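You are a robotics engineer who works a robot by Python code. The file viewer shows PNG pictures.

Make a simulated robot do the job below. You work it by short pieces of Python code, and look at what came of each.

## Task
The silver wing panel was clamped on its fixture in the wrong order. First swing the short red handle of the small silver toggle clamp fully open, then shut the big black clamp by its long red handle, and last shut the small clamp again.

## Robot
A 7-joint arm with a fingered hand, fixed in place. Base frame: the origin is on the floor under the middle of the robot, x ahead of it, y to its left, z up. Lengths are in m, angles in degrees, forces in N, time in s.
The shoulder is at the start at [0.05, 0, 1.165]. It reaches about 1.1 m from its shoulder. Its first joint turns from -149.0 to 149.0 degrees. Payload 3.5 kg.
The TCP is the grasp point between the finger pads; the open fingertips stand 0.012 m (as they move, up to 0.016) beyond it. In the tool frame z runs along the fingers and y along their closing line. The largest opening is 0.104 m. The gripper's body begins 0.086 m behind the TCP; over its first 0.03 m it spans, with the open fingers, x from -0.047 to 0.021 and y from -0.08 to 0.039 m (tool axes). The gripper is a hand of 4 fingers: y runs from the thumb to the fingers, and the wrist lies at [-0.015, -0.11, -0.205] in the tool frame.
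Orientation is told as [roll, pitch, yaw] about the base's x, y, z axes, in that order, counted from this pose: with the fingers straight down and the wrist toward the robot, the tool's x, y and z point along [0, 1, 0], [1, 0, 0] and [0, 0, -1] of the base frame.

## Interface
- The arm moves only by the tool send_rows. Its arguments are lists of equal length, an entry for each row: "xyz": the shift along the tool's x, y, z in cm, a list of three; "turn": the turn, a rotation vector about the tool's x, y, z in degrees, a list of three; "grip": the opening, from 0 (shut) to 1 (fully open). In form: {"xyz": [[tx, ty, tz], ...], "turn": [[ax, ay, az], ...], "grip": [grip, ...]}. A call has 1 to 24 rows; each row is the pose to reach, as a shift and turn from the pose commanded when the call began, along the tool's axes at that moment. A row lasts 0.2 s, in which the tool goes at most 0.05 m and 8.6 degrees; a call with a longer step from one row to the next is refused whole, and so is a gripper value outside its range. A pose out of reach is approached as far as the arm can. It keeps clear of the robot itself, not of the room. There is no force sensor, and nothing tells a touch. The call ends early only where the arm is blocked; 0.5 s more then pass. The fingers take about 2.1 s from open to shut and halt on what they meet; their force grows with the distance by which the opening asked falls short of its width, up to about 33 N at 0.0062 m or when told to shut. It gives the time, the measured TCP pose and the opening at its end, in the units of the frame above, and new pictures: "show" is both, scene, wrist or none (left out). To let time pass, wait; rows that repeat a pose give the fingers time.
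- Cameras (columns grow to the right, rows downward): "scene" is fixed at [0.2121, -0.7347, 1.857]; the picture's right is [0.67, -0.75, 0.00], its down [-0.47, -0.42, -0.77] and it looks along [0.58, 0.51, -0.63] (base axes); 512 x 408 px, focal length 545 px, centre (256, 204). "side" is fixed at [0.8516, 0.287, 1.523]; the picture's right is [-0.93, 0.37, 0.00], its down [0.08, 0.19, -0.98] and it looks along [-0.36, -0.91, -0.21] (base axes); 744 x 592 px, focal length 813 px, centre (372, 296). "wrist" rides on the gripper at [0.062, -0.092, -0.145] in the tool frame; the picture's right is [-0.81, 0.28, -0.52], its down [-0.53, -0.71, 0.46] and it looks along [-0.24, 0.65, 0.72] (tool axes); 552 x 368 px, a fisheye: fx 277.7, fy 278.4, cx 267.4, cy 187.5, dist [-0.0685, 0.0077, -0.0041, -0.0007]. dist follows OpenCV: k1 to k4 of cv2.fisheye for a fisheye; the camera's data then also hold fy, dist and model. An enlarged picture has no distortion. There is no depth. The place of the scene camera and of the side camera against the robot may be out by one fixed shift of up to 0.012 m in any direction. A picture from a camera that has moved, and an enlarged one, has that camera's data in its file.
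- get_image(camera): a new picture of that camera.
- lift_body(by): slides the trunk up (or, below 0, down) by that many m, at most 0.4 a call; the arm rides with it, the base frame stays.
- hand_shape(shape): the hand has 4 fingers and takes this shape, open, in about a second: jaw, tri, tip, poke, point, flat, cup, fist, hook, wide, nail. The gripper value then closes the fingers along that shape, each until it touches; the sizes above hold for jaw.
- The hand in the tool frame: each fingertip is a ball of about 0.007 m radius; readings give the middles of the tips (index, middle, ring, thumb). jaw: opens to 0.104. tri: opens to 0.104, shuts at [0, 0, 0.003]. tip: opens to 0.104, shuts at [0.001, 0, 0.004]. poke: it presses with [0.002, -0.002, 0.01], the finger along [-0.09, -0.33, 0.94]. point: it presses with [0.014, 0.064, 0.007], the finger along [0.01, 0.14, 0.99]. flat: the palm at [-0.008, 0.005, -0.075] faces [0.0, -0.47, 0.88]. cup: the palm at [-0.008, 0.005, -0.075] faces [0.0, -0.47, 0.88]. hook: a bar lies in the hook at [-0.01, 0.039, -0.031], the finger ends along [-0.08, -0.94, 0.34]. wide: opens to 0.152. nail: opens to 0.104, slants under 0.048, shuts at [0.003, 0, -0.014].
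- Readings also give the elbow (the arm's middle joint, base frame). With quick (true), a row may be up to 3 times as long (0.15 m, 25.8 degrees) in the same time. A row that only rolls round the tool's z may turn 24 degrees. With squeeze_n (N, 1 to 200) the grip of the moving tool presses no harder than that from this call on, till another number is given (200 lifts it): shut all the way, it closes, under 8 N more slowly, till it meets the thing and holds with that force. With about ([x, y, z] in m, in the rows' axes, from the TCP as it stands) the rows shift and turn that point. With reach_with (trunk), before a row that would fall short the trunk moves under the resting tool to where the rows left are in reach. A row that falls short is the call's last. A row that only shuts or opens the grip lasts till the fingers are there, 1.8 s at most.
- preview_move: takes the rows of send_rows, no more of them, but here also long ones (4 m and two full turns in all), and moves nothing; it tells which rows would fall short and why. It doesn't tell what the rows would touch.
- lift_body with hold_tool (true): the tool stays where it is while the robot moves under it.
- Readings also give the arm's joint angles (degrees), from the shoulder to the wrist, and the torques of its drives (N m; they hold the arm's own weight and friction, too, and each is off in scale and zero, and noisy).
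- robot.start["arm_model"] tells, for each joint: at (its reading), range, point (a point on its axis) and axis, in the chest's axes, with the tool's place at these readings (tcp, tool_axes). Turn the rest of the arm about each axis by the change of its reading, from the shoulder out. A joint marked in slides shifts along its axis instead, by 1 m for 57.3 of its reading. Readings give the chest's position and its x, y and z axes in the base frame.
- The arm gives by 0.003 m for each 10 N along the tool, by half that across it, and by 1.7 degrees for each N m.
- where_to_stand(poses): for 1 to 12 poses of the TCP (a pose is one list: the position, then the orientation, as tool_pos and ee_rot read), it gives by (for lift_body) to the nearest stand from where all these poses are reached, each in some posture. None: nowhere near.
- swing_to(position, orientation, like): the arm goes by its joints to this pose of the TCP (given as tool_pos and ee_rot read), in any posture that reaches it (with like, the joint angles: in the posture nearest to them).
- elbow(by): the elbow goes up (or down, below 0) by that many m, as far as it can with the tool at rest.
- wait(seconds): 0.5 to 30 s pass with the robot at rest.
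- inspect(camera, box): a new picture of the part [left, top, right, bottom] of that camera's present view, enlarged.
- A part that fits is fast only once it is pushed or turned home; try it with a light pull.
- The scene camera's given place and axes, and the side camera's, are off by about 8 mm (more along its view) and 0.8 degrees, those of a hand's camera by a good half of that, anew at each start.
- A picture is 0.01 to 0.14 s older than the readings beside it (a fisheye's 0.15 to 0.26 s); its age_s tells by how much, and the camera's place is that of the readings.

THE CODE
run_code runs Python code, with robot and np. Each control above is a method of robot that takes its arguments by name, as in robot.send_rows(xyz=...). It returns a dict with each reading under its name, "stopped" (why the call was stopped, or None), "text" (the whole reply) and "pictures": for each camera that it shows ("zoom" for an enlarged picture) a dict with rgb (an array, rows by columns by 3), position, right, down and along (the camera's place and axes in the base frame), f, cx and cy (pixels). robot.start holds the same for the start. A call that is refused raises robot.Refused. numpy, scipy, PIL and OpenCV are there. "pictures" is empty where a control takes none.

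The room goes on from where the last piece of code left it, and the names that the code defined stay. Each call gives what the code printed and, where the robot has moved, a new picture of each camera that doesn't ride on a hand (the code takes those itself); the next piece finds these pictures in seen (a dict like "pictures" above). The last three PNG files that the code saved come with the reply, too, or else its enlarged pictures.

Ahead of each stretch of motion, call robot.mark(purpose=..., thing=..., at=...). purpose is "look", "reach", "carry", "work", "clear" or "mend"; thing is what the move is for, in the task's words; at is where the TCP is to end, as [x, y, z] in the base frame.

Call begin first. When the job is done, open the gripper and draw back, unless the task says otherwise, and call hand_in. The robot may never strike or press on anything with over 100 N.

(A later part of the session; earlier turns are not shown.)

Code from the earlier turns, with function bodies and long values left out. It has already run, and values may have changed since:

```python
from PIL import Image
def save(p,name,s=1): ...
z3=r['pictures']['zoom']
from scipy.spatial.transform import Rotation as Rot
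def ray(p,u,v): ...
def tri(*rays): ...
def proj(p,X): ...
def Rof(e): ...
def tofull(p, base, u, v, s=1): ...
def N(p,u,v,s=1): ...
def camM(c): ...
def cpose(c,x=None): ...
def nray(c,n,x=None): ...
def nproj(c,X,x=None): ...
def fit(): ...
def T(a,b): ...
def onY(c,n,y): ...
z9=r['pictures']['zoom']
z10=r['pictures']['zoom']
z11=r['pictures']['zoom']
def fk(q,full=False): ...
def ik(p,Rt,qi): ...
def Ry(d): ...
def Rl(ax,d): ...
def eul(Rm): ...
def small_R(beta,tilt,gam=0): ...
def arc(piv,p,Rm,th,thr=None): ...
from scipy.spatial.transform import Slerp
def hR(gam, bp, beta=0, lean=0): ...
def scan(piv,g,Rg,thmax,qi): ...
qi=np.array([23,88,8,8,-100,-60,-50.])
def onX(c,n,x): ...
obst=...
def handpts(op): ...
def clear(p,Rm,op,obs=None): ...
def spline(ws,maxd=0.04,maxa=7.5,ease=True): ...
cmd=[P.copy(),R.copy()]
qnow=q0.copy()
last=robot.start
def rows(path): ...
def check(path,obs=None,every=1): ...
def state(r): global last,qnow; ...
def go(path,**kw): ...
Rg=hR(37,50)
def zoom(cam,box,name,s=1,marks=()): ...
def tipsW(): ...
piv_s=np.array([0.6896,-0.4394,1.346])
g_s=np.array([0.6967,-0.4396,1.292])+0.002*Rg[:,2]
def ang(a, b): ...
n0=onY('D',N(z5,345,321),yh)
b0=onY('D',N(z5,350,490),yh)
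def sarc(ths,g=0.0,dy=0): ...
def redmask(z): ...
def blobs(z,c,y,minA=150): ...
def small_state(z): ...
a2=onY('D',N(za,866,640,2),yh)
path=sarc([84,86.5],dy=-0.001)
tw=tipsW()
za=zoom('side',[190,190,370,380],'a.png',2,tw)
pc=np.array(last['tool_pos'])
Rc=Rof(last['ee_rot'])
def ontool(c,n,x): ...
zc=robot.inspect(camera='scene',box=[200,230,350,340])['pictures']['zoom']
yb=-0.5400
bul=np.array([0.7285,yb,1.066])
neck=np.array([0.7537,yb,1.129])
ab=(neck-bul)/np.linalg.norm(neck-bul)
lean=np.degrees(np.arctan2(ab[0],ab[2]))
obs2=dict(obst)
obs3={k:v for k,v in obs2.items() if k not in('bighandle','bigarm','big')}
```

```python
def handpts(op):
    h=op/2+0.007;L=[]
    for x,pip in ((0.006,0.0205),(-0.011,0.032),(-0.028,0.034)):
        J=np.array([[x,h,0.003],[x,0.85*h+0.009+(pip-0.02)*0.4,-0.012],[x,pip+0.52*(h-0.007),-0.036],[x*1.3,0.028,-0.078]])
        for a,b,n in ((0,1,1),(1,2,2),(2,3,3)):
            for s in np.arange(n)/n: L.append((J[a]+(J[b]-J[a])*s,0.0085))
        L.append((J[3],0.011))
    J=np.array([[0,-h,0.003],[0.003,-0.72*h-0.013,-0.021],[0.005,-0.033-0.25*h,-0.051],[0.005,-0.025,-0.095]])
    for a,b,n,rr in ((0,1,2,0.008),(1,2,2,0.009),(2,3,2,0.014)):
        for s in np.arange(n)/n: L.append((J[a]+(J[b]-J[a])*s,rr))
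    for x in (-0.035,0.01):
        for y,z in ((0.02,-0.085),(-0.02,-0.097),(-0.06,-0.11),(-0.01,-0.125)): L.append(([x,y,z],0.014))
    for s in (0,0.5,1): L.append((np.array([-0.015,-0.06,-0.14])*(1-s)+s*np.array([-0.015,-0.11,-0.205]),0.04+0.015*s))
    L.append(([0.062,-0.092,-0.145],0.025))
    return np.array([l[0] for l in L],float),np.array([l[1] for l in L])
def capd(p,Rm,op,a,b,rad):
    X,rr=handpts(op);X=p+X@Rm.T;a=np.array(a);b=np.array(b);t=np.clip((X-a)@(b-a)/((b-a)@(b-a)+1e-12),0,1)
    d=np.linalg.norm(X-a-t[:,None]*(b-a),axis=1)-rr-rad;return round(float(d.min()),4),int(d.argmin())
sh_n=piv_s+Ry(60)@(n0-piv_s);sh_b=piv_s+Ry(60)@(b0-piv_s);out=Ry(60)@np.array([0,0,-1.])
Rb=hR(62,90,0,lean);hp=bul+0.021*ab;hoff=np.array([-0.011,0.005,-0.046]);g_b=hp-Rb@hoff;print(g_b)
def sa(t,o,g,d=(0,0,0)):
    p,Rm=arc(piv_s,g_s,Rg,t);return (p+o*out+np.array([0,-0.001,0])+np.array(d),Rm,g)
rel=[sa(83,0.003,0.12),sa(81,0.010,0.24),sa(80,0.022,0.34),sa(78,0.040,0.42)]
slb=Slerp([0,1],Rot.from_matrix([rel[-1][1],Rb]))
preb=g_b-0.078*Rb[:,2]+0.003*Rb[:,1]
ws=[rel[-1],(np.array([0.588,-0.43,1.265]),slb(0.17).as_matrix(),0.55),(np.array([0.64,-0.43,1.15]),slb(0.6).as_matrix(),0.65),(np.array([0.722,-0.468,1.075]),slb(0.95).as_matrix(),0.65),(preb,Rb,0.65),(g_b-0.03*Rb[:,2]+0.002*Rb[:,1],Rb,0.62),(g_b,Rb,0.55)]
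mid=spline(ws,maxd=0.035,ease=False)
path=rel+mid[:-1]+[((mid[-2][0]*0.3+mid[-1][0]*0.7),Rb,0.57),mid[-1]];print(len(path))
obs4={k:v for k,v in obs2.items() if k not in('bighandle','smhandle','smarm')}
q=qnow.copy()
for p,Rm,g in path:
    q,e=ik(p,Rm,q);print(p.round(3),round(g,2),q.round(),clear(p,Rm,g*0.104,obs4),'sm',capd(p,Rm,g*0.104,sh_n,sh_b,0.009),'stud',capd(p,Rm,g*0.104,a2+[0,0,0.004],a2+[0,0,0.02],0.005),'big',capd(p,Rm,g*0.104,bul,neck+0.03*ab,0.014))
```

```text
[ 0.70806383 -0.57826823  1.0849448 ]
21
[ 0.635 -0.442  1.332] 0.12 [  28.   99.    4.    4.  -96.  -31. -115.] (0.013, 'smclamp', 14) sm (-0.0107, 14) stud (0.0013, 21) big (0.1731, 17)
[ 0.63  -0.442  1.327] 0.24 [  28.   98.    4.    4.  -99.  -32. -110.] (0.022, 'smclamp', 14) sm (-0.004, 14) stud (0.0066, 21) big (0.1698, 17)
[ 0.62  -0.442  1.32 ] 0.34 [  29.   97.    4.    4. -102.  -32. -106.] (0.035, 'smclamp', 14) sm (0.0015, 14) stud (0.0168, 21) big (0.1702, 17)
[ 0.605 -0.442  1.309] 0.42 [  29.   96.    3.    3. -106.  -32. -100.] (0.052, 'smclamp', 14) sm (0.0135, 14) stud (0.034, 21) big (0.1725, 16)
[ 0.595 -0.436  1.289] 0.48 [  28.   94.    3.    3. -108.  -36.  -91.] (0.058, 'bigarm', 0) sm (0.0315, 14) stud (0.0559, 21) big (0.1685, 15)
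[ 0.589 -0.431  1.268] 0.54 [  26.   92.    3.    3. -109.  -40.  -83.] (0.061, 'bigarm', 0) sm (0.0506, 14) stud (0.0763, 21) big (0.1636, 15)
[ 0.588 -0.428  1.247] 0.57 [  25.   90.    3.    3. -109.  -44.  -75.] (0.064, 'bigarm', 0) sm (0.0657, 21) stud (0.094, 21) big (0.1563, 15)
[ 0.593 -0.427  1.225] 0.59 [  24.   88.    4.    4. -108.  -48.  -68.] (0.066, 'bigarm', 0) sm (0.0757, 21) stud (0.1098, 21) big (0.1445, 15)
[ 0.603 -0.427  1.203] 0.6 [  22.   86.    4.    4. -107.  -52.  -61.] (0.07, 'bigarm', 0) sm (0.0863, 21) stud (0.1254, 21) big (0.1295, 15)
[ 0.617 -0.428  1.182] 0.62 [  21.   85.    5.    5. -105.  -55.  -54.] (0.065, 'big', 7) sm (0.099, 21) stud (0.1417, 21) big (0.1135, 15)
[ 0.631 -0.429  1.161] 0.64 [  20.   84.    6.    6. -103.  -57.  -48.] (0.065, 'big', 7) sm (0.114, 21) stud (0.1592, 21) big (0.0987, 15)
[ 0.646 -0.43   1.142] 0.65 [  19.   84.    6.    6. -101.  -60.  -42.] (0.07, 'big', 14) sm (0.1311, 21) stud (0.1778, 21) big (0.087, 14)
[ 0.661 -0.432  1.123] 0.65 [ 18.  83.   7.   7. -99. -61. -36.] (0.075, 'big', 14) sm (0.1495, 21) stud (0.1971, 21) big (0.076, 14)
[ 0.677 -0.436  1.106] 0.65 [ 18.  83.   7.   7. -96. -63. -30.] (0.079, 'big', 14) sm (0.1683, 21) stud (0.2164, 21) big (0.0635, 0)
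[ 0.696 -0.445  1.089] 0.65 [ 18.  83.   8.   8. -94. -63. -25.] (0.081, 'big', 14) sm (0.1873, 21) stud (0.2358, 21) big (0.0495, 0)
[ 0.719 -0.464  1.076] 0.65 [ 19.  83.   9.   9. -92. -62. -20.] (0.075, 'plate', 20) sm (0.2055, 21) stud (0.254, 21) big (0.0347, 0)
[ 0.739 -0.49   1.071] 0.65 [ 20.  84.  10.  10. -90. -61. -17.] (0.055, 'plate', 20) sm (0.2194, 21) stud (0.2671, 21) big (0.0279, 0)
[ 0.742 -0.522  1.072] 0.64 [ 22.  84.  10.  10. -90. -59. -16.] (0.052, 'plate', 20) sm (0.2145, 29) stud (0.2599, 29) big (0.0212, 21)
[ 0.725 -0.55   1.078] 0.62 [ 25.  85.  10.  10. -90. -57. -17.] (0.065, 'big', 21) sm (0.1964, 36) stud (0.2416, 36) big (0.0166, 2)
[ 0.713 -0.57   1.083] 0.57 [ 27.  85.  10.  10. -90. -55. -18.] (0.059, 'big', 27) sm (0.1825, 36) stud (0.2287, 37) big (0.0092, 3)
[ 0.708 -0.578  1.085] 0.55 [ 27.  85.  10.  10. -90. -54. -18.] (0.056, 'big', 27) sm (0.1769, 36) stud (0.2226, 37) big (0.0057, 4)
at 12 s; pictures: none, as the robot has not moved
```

```python
robot.mark(purpose='clear',thing='short red handle of the small silver toggle clamp',at=rel[-1][0].round(3).tolist())
r=go(path[:4])
zz=robot.inspect(camera='side',box=[190,190,370,380])['pictures']['zoom'];st=small_state(zz);print(st)
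if r['stopped'] is None and st[1]>96:
    robot.mark(purpose='reach',thing='long red handle of the big black clamp',at=g_b.round(3).tolist())
    r=go(path[4:],show='wrist');tw=tipsW()
    save(r['pictures']['wrist'],'w.png',2)
    za=zoom('side',[100,420,320,592],'a.png',1,tw);zb=zoom('scene',[330,310,450,408],'b.png',2,tw)
else: save(zz,'a.png')
```

```text
t 13.4 stopped None pos [ 0.6045 -0.4407  1.3086] err mm [-0.1  0.8 -0.7] rot err [-0.1  0.1  0.4] grip 0.0396
 q [29.2, 95.9, 3.4, 3.4, -105.9, -31.6, -100.2] tau [0.51, 17.97, 3.66, 6.11, -0.48, -0.43, -0.43] chest [-0.0006, 0.0006, 1.1646]
 tips [[0.0062, 0.0274, 0.0044], [-0.0115, 0.0274, 0.0039], [-0.0267, 0.0284, 0.0002], [0.0001, -0.0297, 0.0026]]
(np.float64(59.05), np.float64(98.26), array([ 0.6536, -0.4394,  1.3165]), array([ 0.6237, -0.4394,  1.4236]))
t 18.0 stopped None pos [ 0.7102 -0.5793  1.0828] err mm [ 2.1 -1.  -2.1] rot err [ 0.2 -0.3  0.1] grip 0.0559
 q [27.5, 84.9, 10.0, 10.0, -89.6, -53.9, -17.4] tau [-0.07, 26.1, -3.65, 0.71, -0.79, -0.39, -0.3] chest [-0.0002, 0.0003, 1.1646]
 tips [[0.0059, 0.0351, 0.0041], [-0.0118, 0.0345, 0.0039], [-0.0272, 0.0355, 0.0003], [0.0001, -0.0374, 0.003]]
a.png [(289, 306), (269, 265), (244, 237), (469, 245)]
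b.png [(734, 691), (764, 619), (786, 542), (439, 699)]
at 18 s; pictures: scene, side, w.png, a.png, b.png
```

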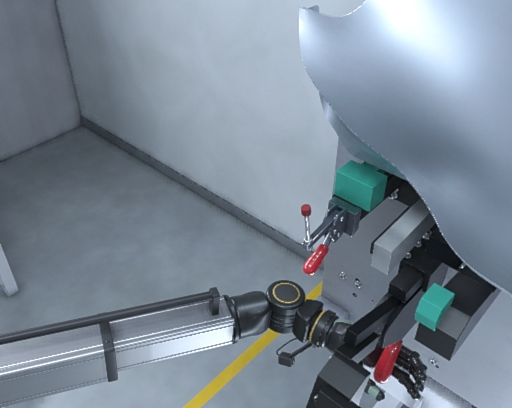

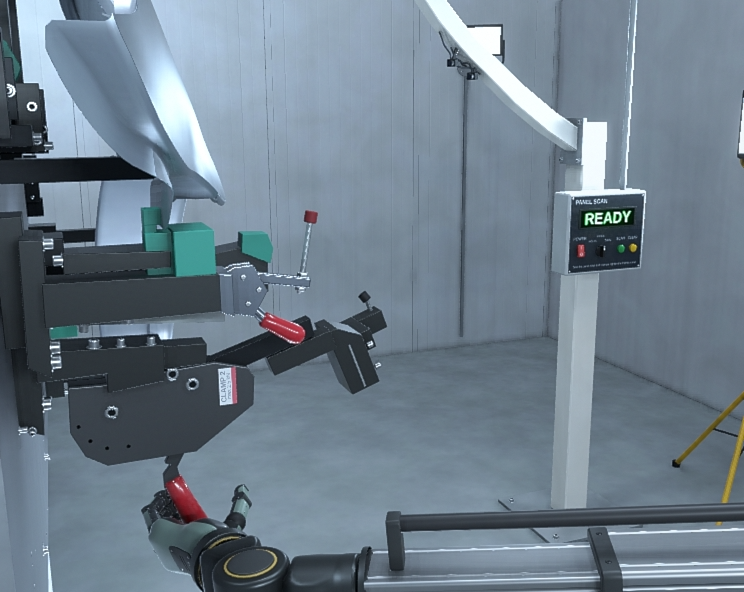

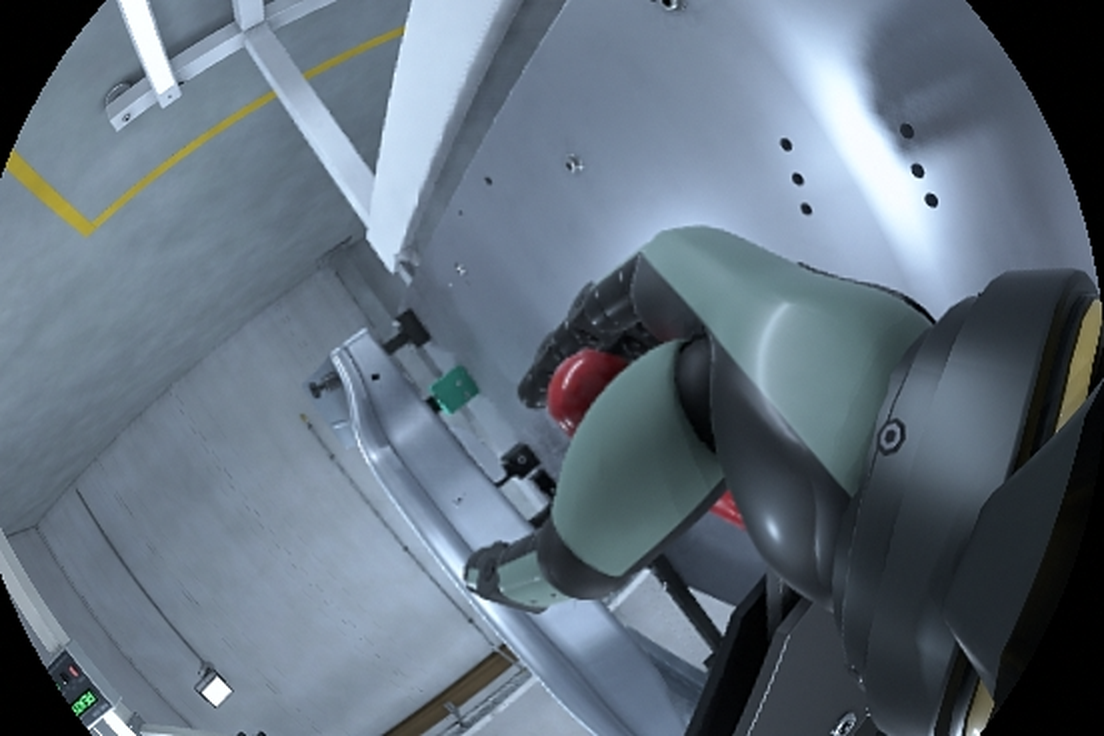

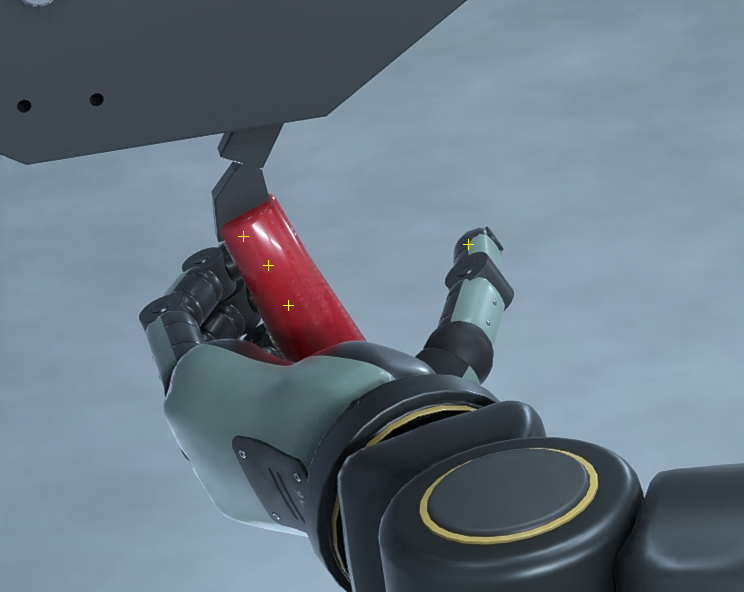

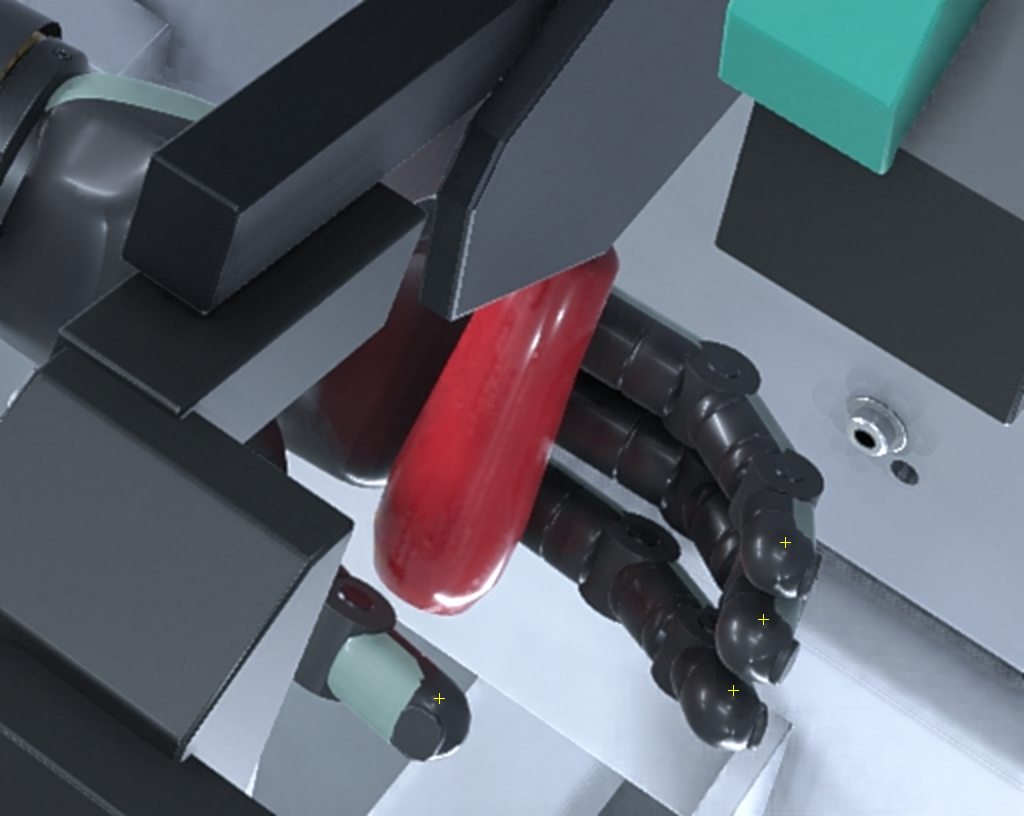

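```python
zref=robot.inspect(camera='side',box=[140,260,400,540])['pictures']['zoom']
def barc(piv,th,g,p=None,Rm=None):
    a,b=arc(piv,g_b if p is None else p,Rb if Rm is None else Rm,th);return (a,b,g)
pv0=hp+0.165*ab
path=[barc(pv0,0,0.1)]+[barc(pv0,t,0.08) for t in (1.5,3,4.3)]
robot.mark(purpose='work',thing='long red handle of the big black clamp',at=path[-1][0].round(3).tolist())
r=go(path);tw=tipsW()
za=zoom('side',[140,260,400,540],'a.png',2);zb=zoom('scene',[330,310,450,408],'b.png',2,tw)
Image.fromarray(((np.asarray(zref['rgb']).astype(float)+np.asarray(za['rgb']))/2).astype(np.uint8)).resize((1488,1184)).save('a.png')
```

```text
t 20.4 stopped None pos [ 0.7007 -0.5787  1.0902] err mm [ 3.9 -0.4 -1.9] rot err [-0.1  0.1 -0. ] grip 0.0082
 q [27.8, 85.4, 9.8, 9.8, -88.7, -54.0, -23.0] tau [3.03, 27.51, -8.37, -4.1, -1.22, -1.32, -0.43] chest [0.0005, 0.0008, 1.1634]
 tips [[0.0063, 0.0128, 0.0036], [-0.0108, 0.0117, 0.004], [-0.0271, 0.0118, 0.0], [-0.0003, -0.0104, 0.0033]]
b.png [(617, 716), (648, 645), (669, 559), (534, 691)]
at 20 s; pictures: scene, side, b.png, a.png
```

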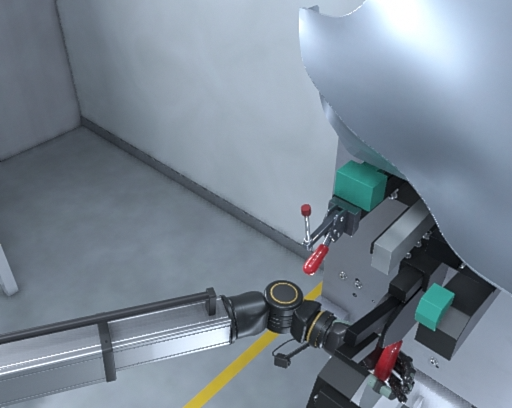

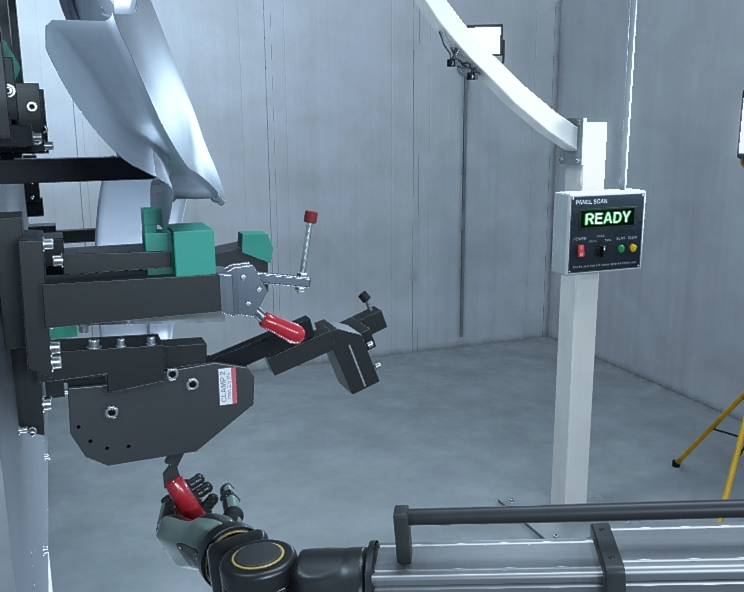

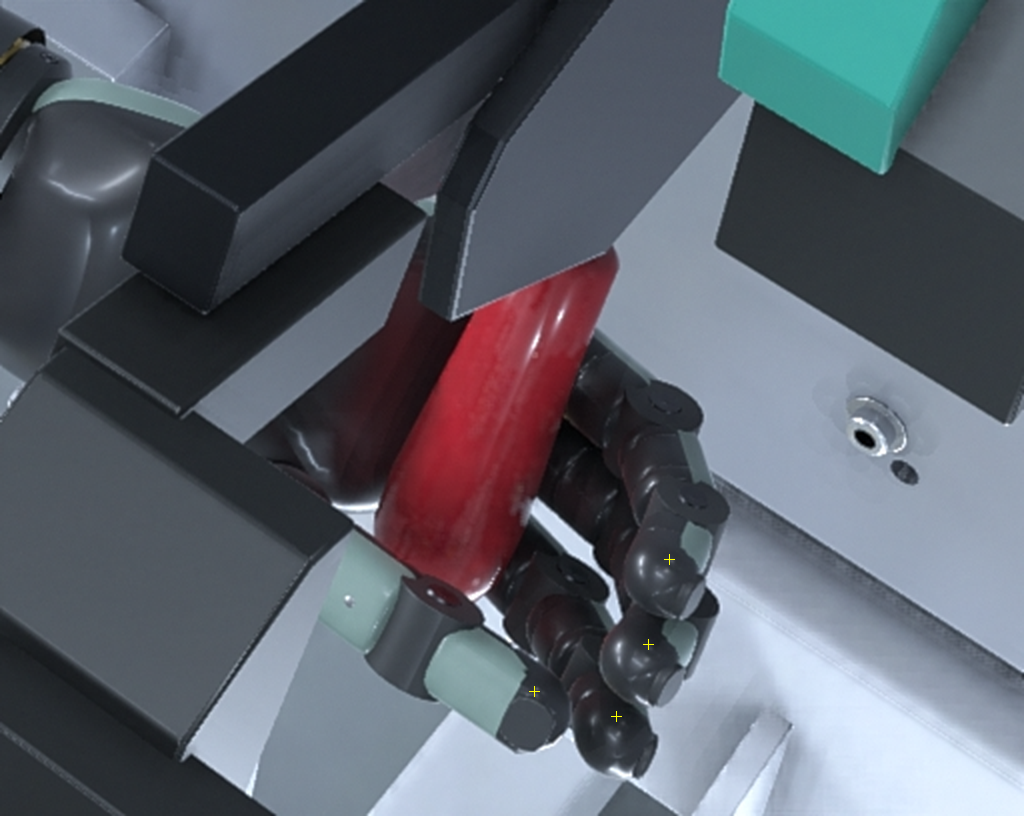

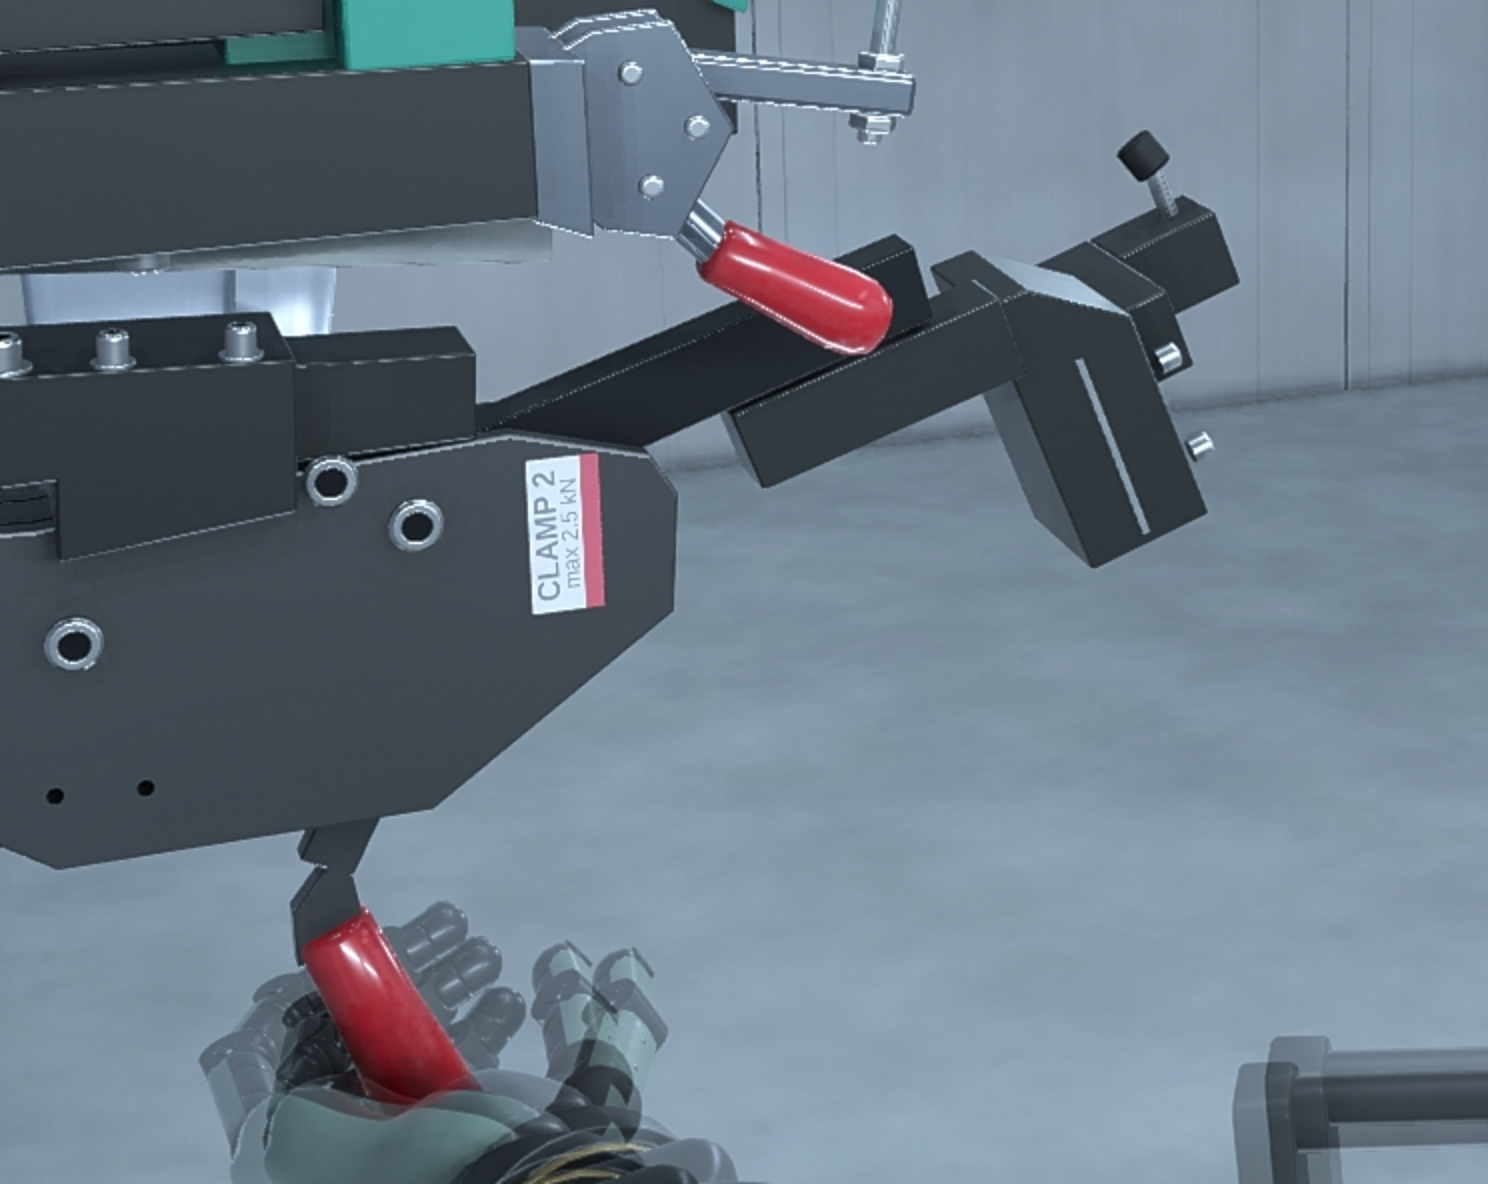

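```python
path=[barc(pv0,t,0.08) for t in (5.8,7.4)]
robot.mark(purpose='work',thing='long red handle of the big black clamp',at=path[-1][0].round(3).tolist())
r=go(path);tw=tipsW()
za=zoom('side',[140,260,400,540],'a.png',2)
Image.fromarray(((np.asarray(zref['rgb']).astype(float)+np.asarray(za['rgb']))/2).astype(np.uint8)).resize((1488,1184)).save('a.png')
```

```text
t 21.4 stopped None pos [ 0.6951 -0.5794  1.0935] err mm [ 6.1 -1.1 -4.3] rot err [-0.6  0.1 -0.3] grip 0.008
 q [27.8, 85.5, 9.7, 9.7, -88.6, -54.5, -26.2] tau [3.84, 32.66, -15.37, -11.19, -2.49, -2.59, -0.56] chest [0.0004, -0.0031, 1.165]
 tips [[0.0065, 0.0126, 0.0047], [-0.0108, 0.0117, 0.004], [-0.0271, 0.0118, 0.0], [0.0001, -0.0123, 0.003]]
at 21 s; pictures: scene, side, a.png
```

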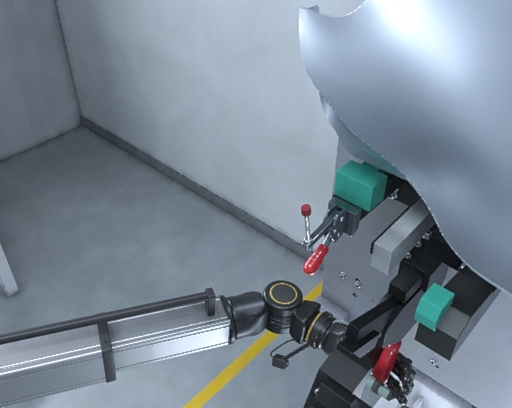

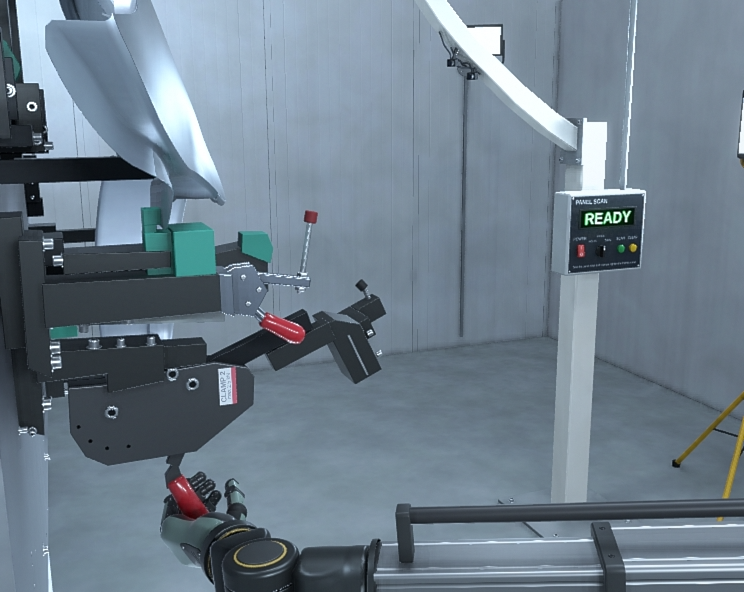

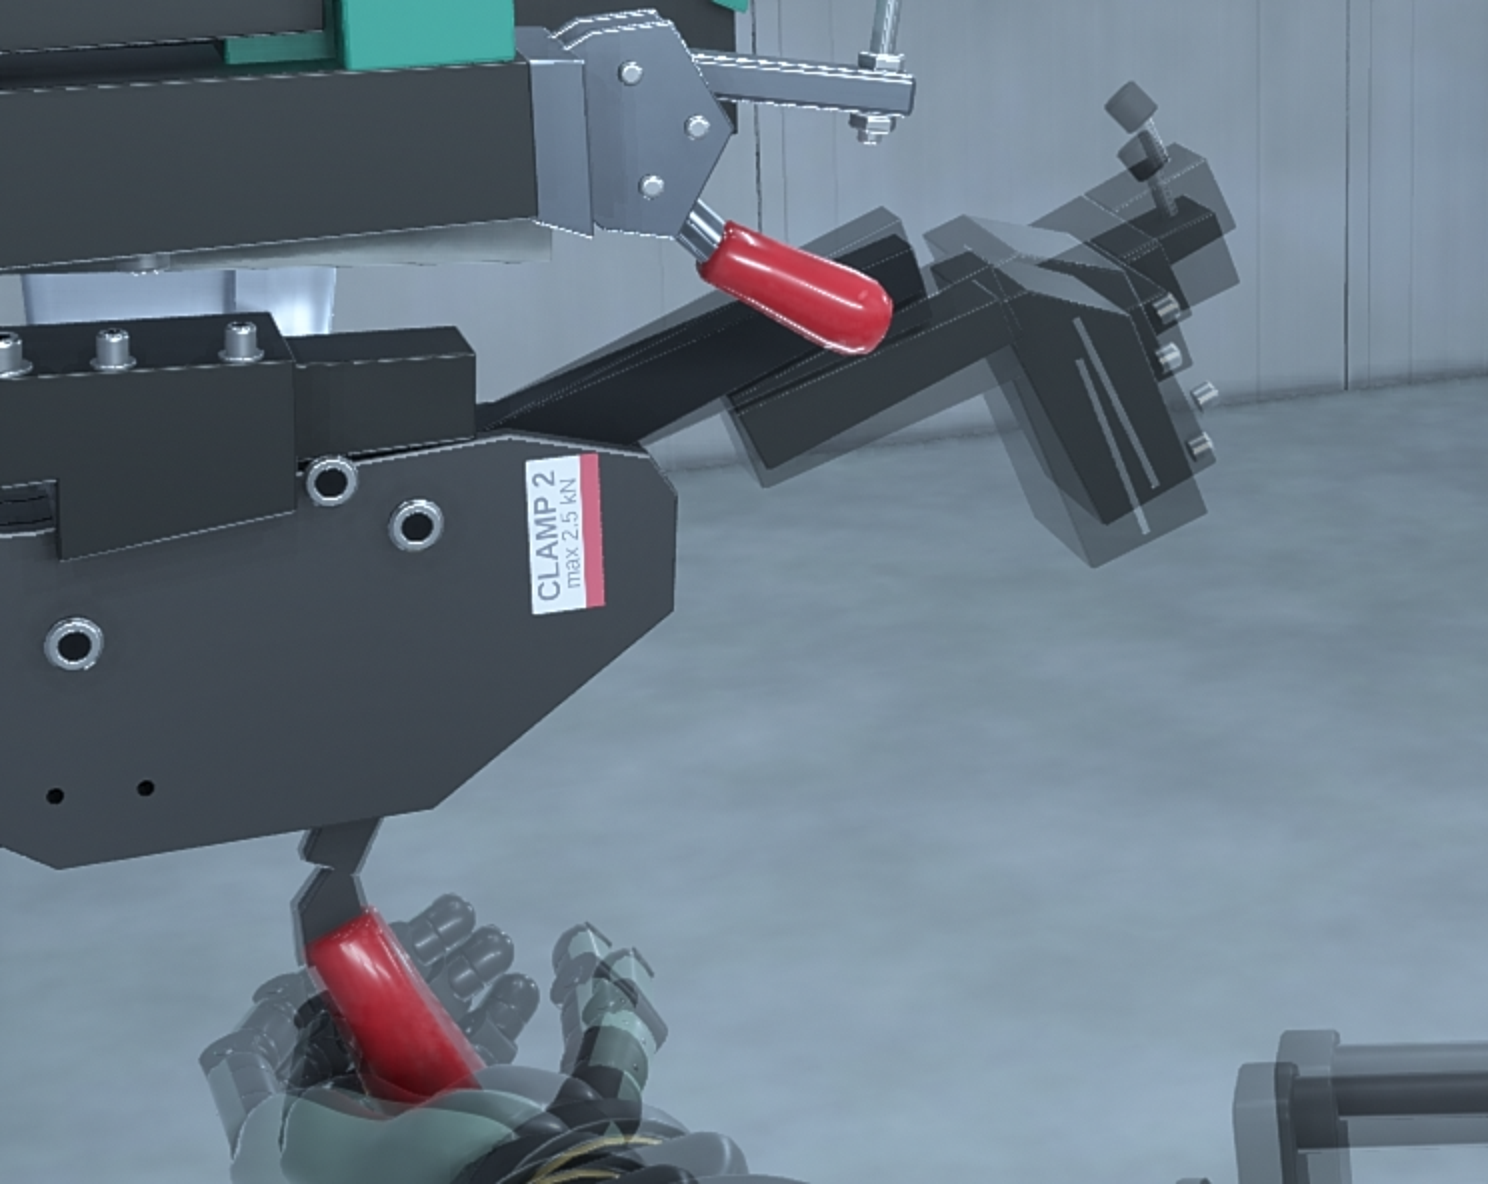

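```python
pv1=np.array([0.745,yb,1.235]);pc0,Rc0=cmd[0].copy(),cmd[1].copy()
path=[barc(pv1,t,0.08,pc0,Rc0) for t in (1.5,3.5,6,8.5,10.5,12)]
robot.mark(purpose='work',thing='long red handle of the big black clamp',at=path[-1][0].round(3).tolist())
r=go(path);tw=tipsW()
za=zoom('side',[140,180,400,540],'a.png',2)
zb=zoom('side',[140,420,270,545],'b.png',2)
```

```text
t 23.1 stopped None pos [ 0.6666 -0.5799  1.1099] err mm [ 4.9 -1.6 -2.5] rot err [-0.6  0.  -0.3] grip 0.0087
 q [28.9, 86.4, 9.0, 9.0, -86.2, -54.5, -40.1] tau [2.37, 32.04, -10.68, -6.71, -2.32, -1.63, -0.51] chest [0.0014, -0.0002, 1.1645]
 tips [[0.0057, 0.0116, 0.004], [-0.0108, 0.0117, 0.004], [-0.0271, 0.0118, 0.0], [0.0001, -0.0123, 0.003]]
at 23 s; pictures: scene, side, a.png, b.png
```

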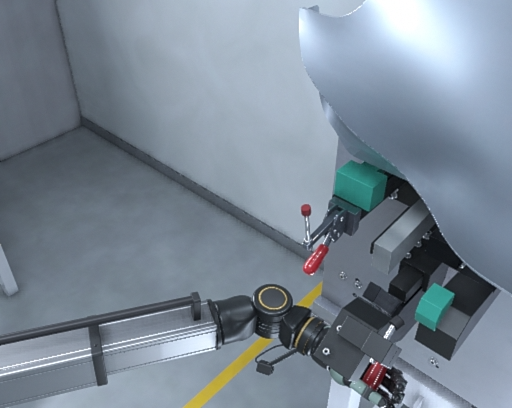

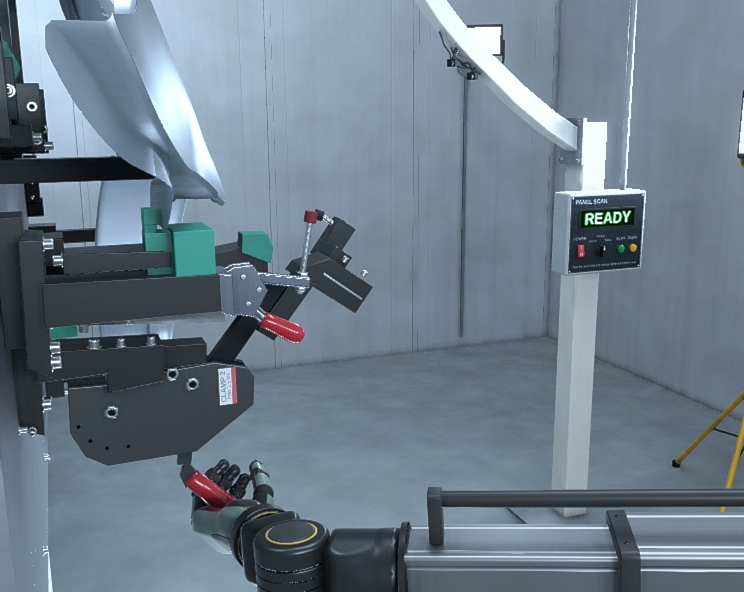

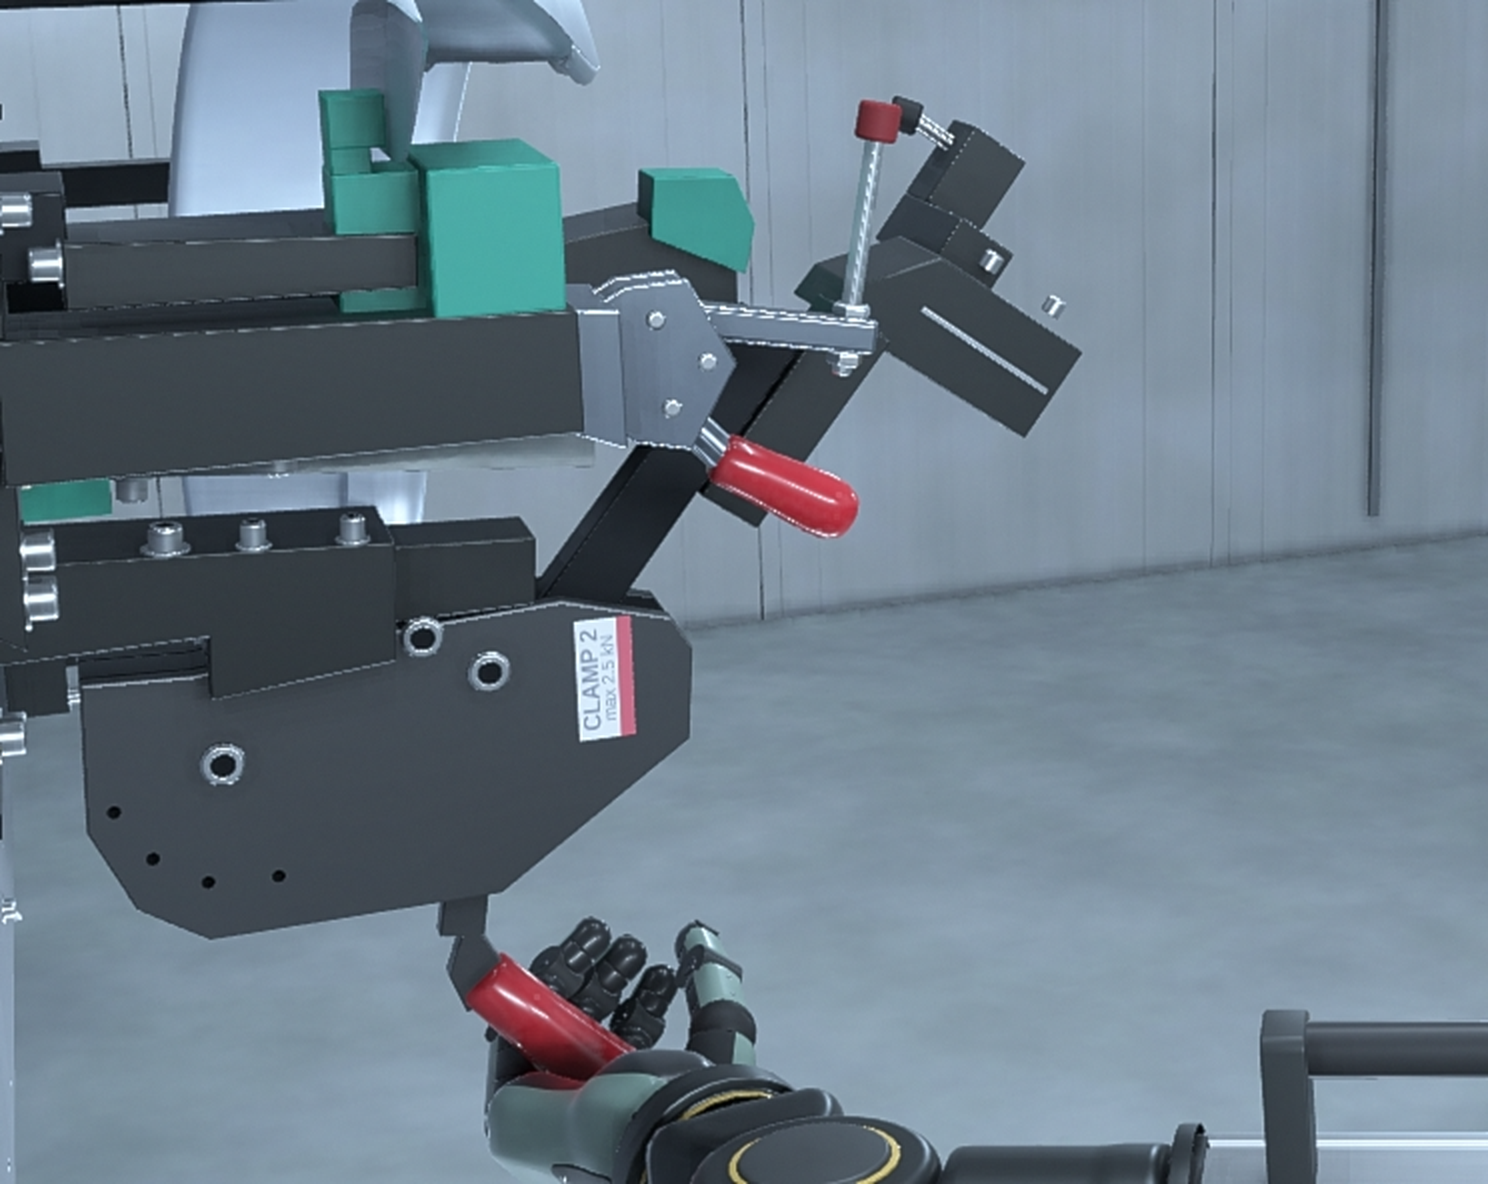

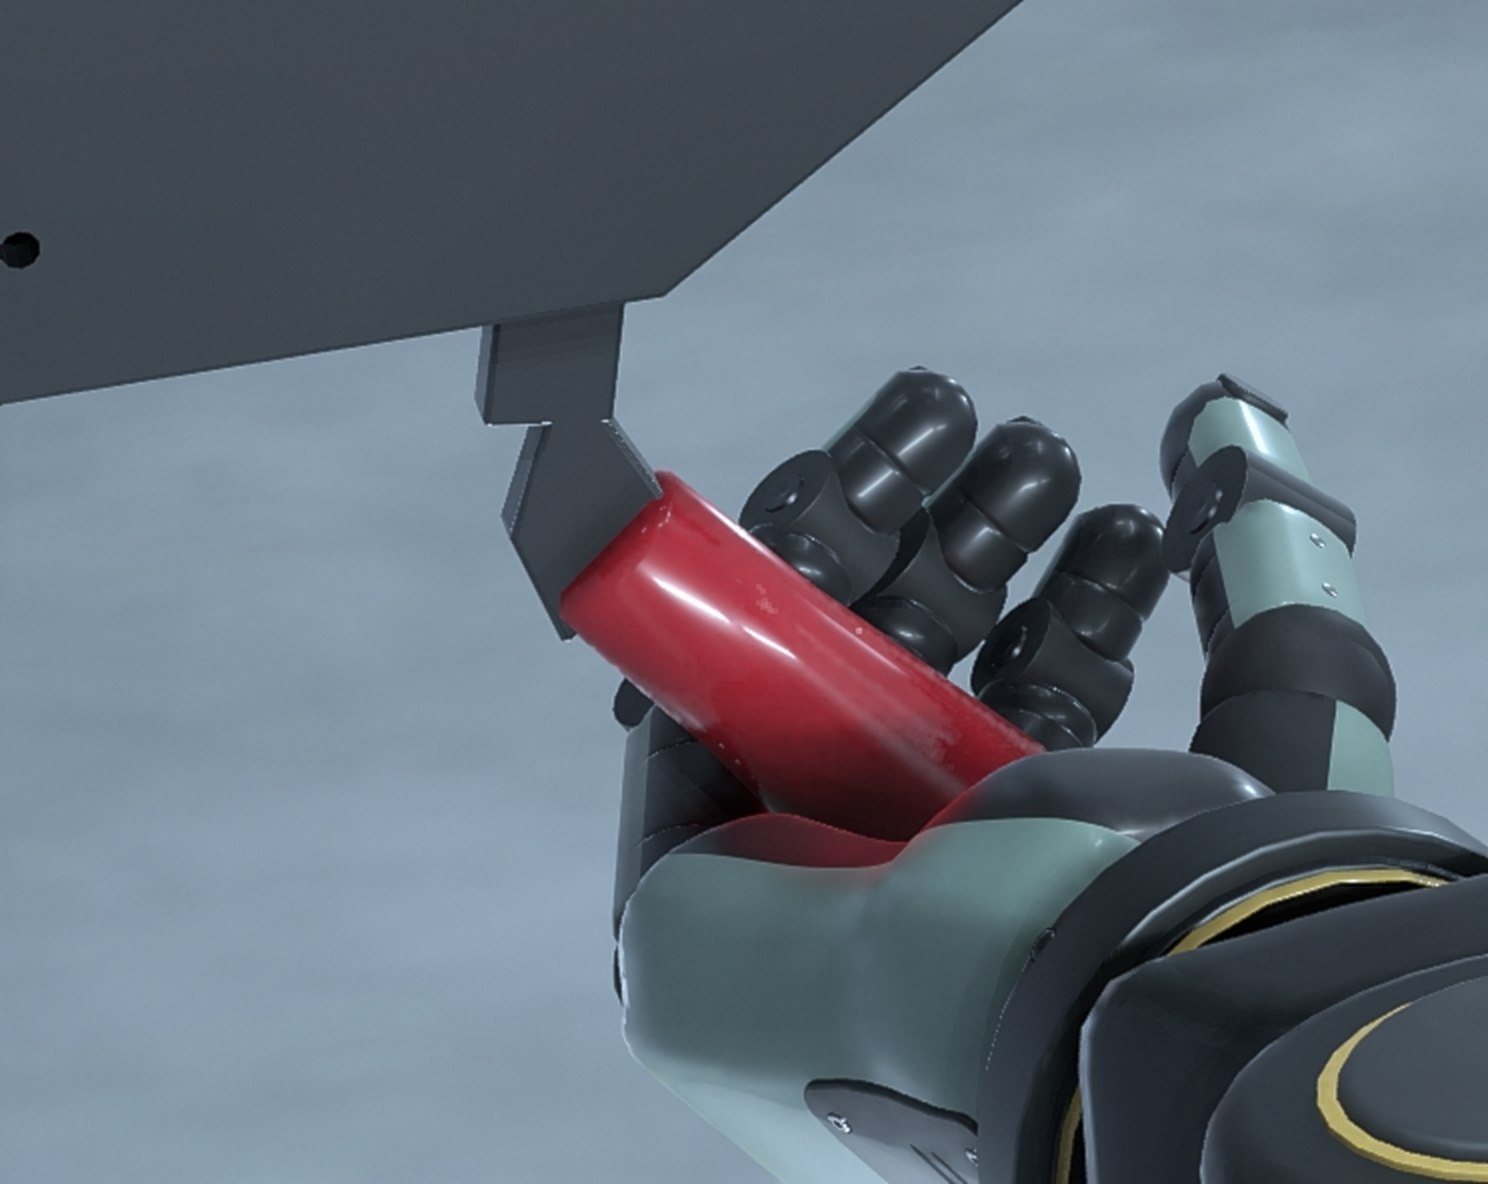

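```python
def rigid(A,B):
    A=np.array(A)[:,[0,2]];B=np.array(B)[:,[0,2]];ca,cb=A.mean(0),B.mean(0);a=A-ca;b=B-cb
    t=np.arctan2((a[:,0]*b[:,1]-a[:,1]*b[:,0]).sum(),(a*b).sum());M=np.array([[np.cos(t),-np.sin(t)],[np.sin(t),np.cos(t)]])
    c=np.linalg.solve(np.eye(2)-M,cb-M@ca);return round(-np.degrees(t),2),c.round(4),((a@M.T-b)*1000).round(1).tolist()
ys_=yb+0.004
HA=[onY('D',N(z11,*uv),ys_) for uv in [(278,157),(307,166),(336,173),(271,214),(276,277),(352,210),(280,263)]]
HB=[onY('D',N(zb,*uv,2),ys_) for uv in [(487,422),(552,424),(612,419),(511,537),(568,639),(667,470),(560,603)]]
print(rigid(HA,HB))
AA=[onY('D',N(z10,*uv),-0.533) for uv in [(484,563),(617,498),(528,270),(469,321),(545,523)]]
AB=[onY('D',N(za,*uv,2),-0.533) for uv in [(1025,437),(1082,352),(943,257),(924,310),(1047,391)]]
print(rigid(AA,AB))
im=Image.fromarray(np.asarray(z11['rgb']).astype(np.uint8)).crop((240,90,400,300)).resize((800,1050),Image.LANCZOS);im.save('c.png')
```

```text
(np.float64(19.02), array([0.7437, 1.191 ]), [[0.0, -0.0], [0.3, 0.4], [0.2, 0.4], [-0.3, 0.9], [0.2, -0.0], [0.0, -0.5], [-0.4, -1.1]])
(np.float64(33.59), array([0.7054, 1.2592]), [[0.1, -0.0], [-0.3, 0.1], [0.5, -0.0], [-0.2, 0.4], [-0.1, -0.5]])
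at 23 s; pictures: c.png
```

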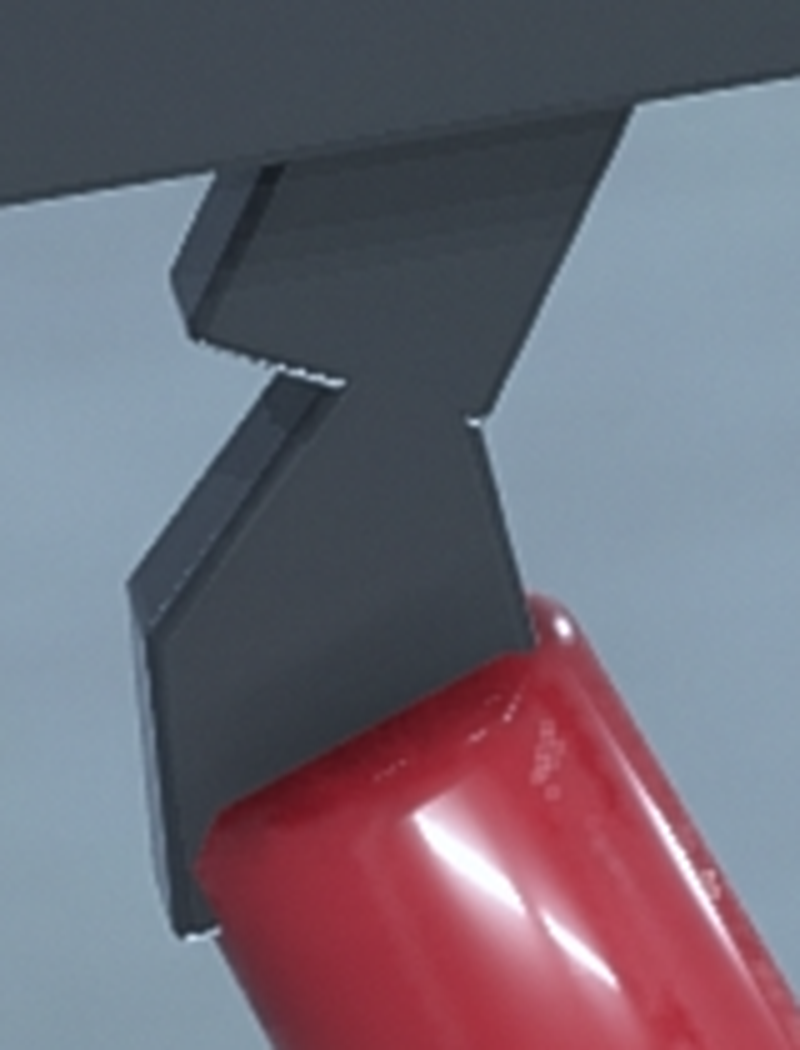

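```python
HA=[onY('D',N(z11,*uv),ys_) for uv in [(279,157.5),(309,166.6),(337,174),(270,217),(276.5,277.5),(349,209)]]
fitb=rigid(HA,HB[:6]);print(fitb)
piv_b=np.array([fitb[1][0],yb,fitb[1][1]]);pc0,Rc0=cmd[0].copy(),cmd[1].copy();th0=fitb[0]
obs5={k:v for k,v in obs2.items() if k not in('bighandle','bigarm','big')}
for i,(x,z) in enumerate([(0.664,1.21),(0.68,1.20),(0.695,1.19),(0.71,1.178),(0.725,1.165)]): obs5['bigp%d'%i]=([x,-0.556,z-0.004],[0.88,-0.523,1.27])
path=[barc(piv_b,t-th0,0.08,pc0,Rc0) for t in range(25,91,10)];check(path,obs5)
```

```text
(np.float64(19.61), array([0.7438, 1.1895]), [[-0.1, -0.2], [-0.2, 0.3], [-0.0, 0.2], [-0.3, 0.0], [-0.1, -0.1], [0.8, -0.3]])
0 [ 0.655 -0.578  1.12 ] [ 29.  87.   9.   9. -84. -54. -48.] (0.045, 'bigp4', 27)
1 [ 0.644 -0.578  1.137] [ 30.  88.   9.   9. -82. -56. -60.] (0.043, 'bigp4', 27)
2 [ 0.637 -0.578  1.155] [ 30.  90.   8.   8. -80. -57. -71.] (0.043, 'bigp4', 27)
3 [ 0.632 -0.578  1.174] [ 30.  91.   8.   8. -79. -59. -83.] (0.032, 'bigp0', 25)
4 [ 0.631 -0.578  1.194] [ 30.  93.   8.   8. -78. -60. -95.] (0.025, 'bigp0', 25)
5 [ 0.634 -0.578  1.213] [  30.   94.    8.    8.  -78.  -62. -106.] (0.021, 'bigp0', 25)
6 [ 0.64  -0.578  1.232] [  30.   95.    9.    9.  -78.  -64. -117.] (0.014, 'bigp0', 25)
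at 23 s; pictures: none, as the robot has not moved
```

```python
path=[barc(piv_b,t-th0,0.08,pc0,Rc0) for t in (22,26,31,36,41,46,50,54,57)]
robot.mark(purpose='work',thing='long red handle of the big black clamp',at=path[-1][0].round(3).tolist())
r=go(path);tw=tipsW()
za=zoom('side',[130,130,350,400],'a.png',2)
zb=zoom('side',[160,390,310,520],'b.png',2)
```

```text
t 25.4 stopped None pos [ 0.6308 -0.5794  1.1765] err mm [-0.9 -1.1 -1.6] rot err [-0.4  0.1  0.4] grip 0.0085
 q [30.1, 91.2, 8.2, 8.2, -79.4, -58.3, -85.3] tau [-3.51, 31.06, 0.95, 4.48, -2.25, 0.73, -0.45] chest [-0.0009, -0.001, 1.1642]
 tips [[0.0057, 0.0116, 0.004], [-0.0108, 0.0117, 0.004], [-0.0271, 0.0118, 0.0], [0.0001, -0.0123, 0.003]]
at 25 s; pictures: scene, side, a.png, b.png
```

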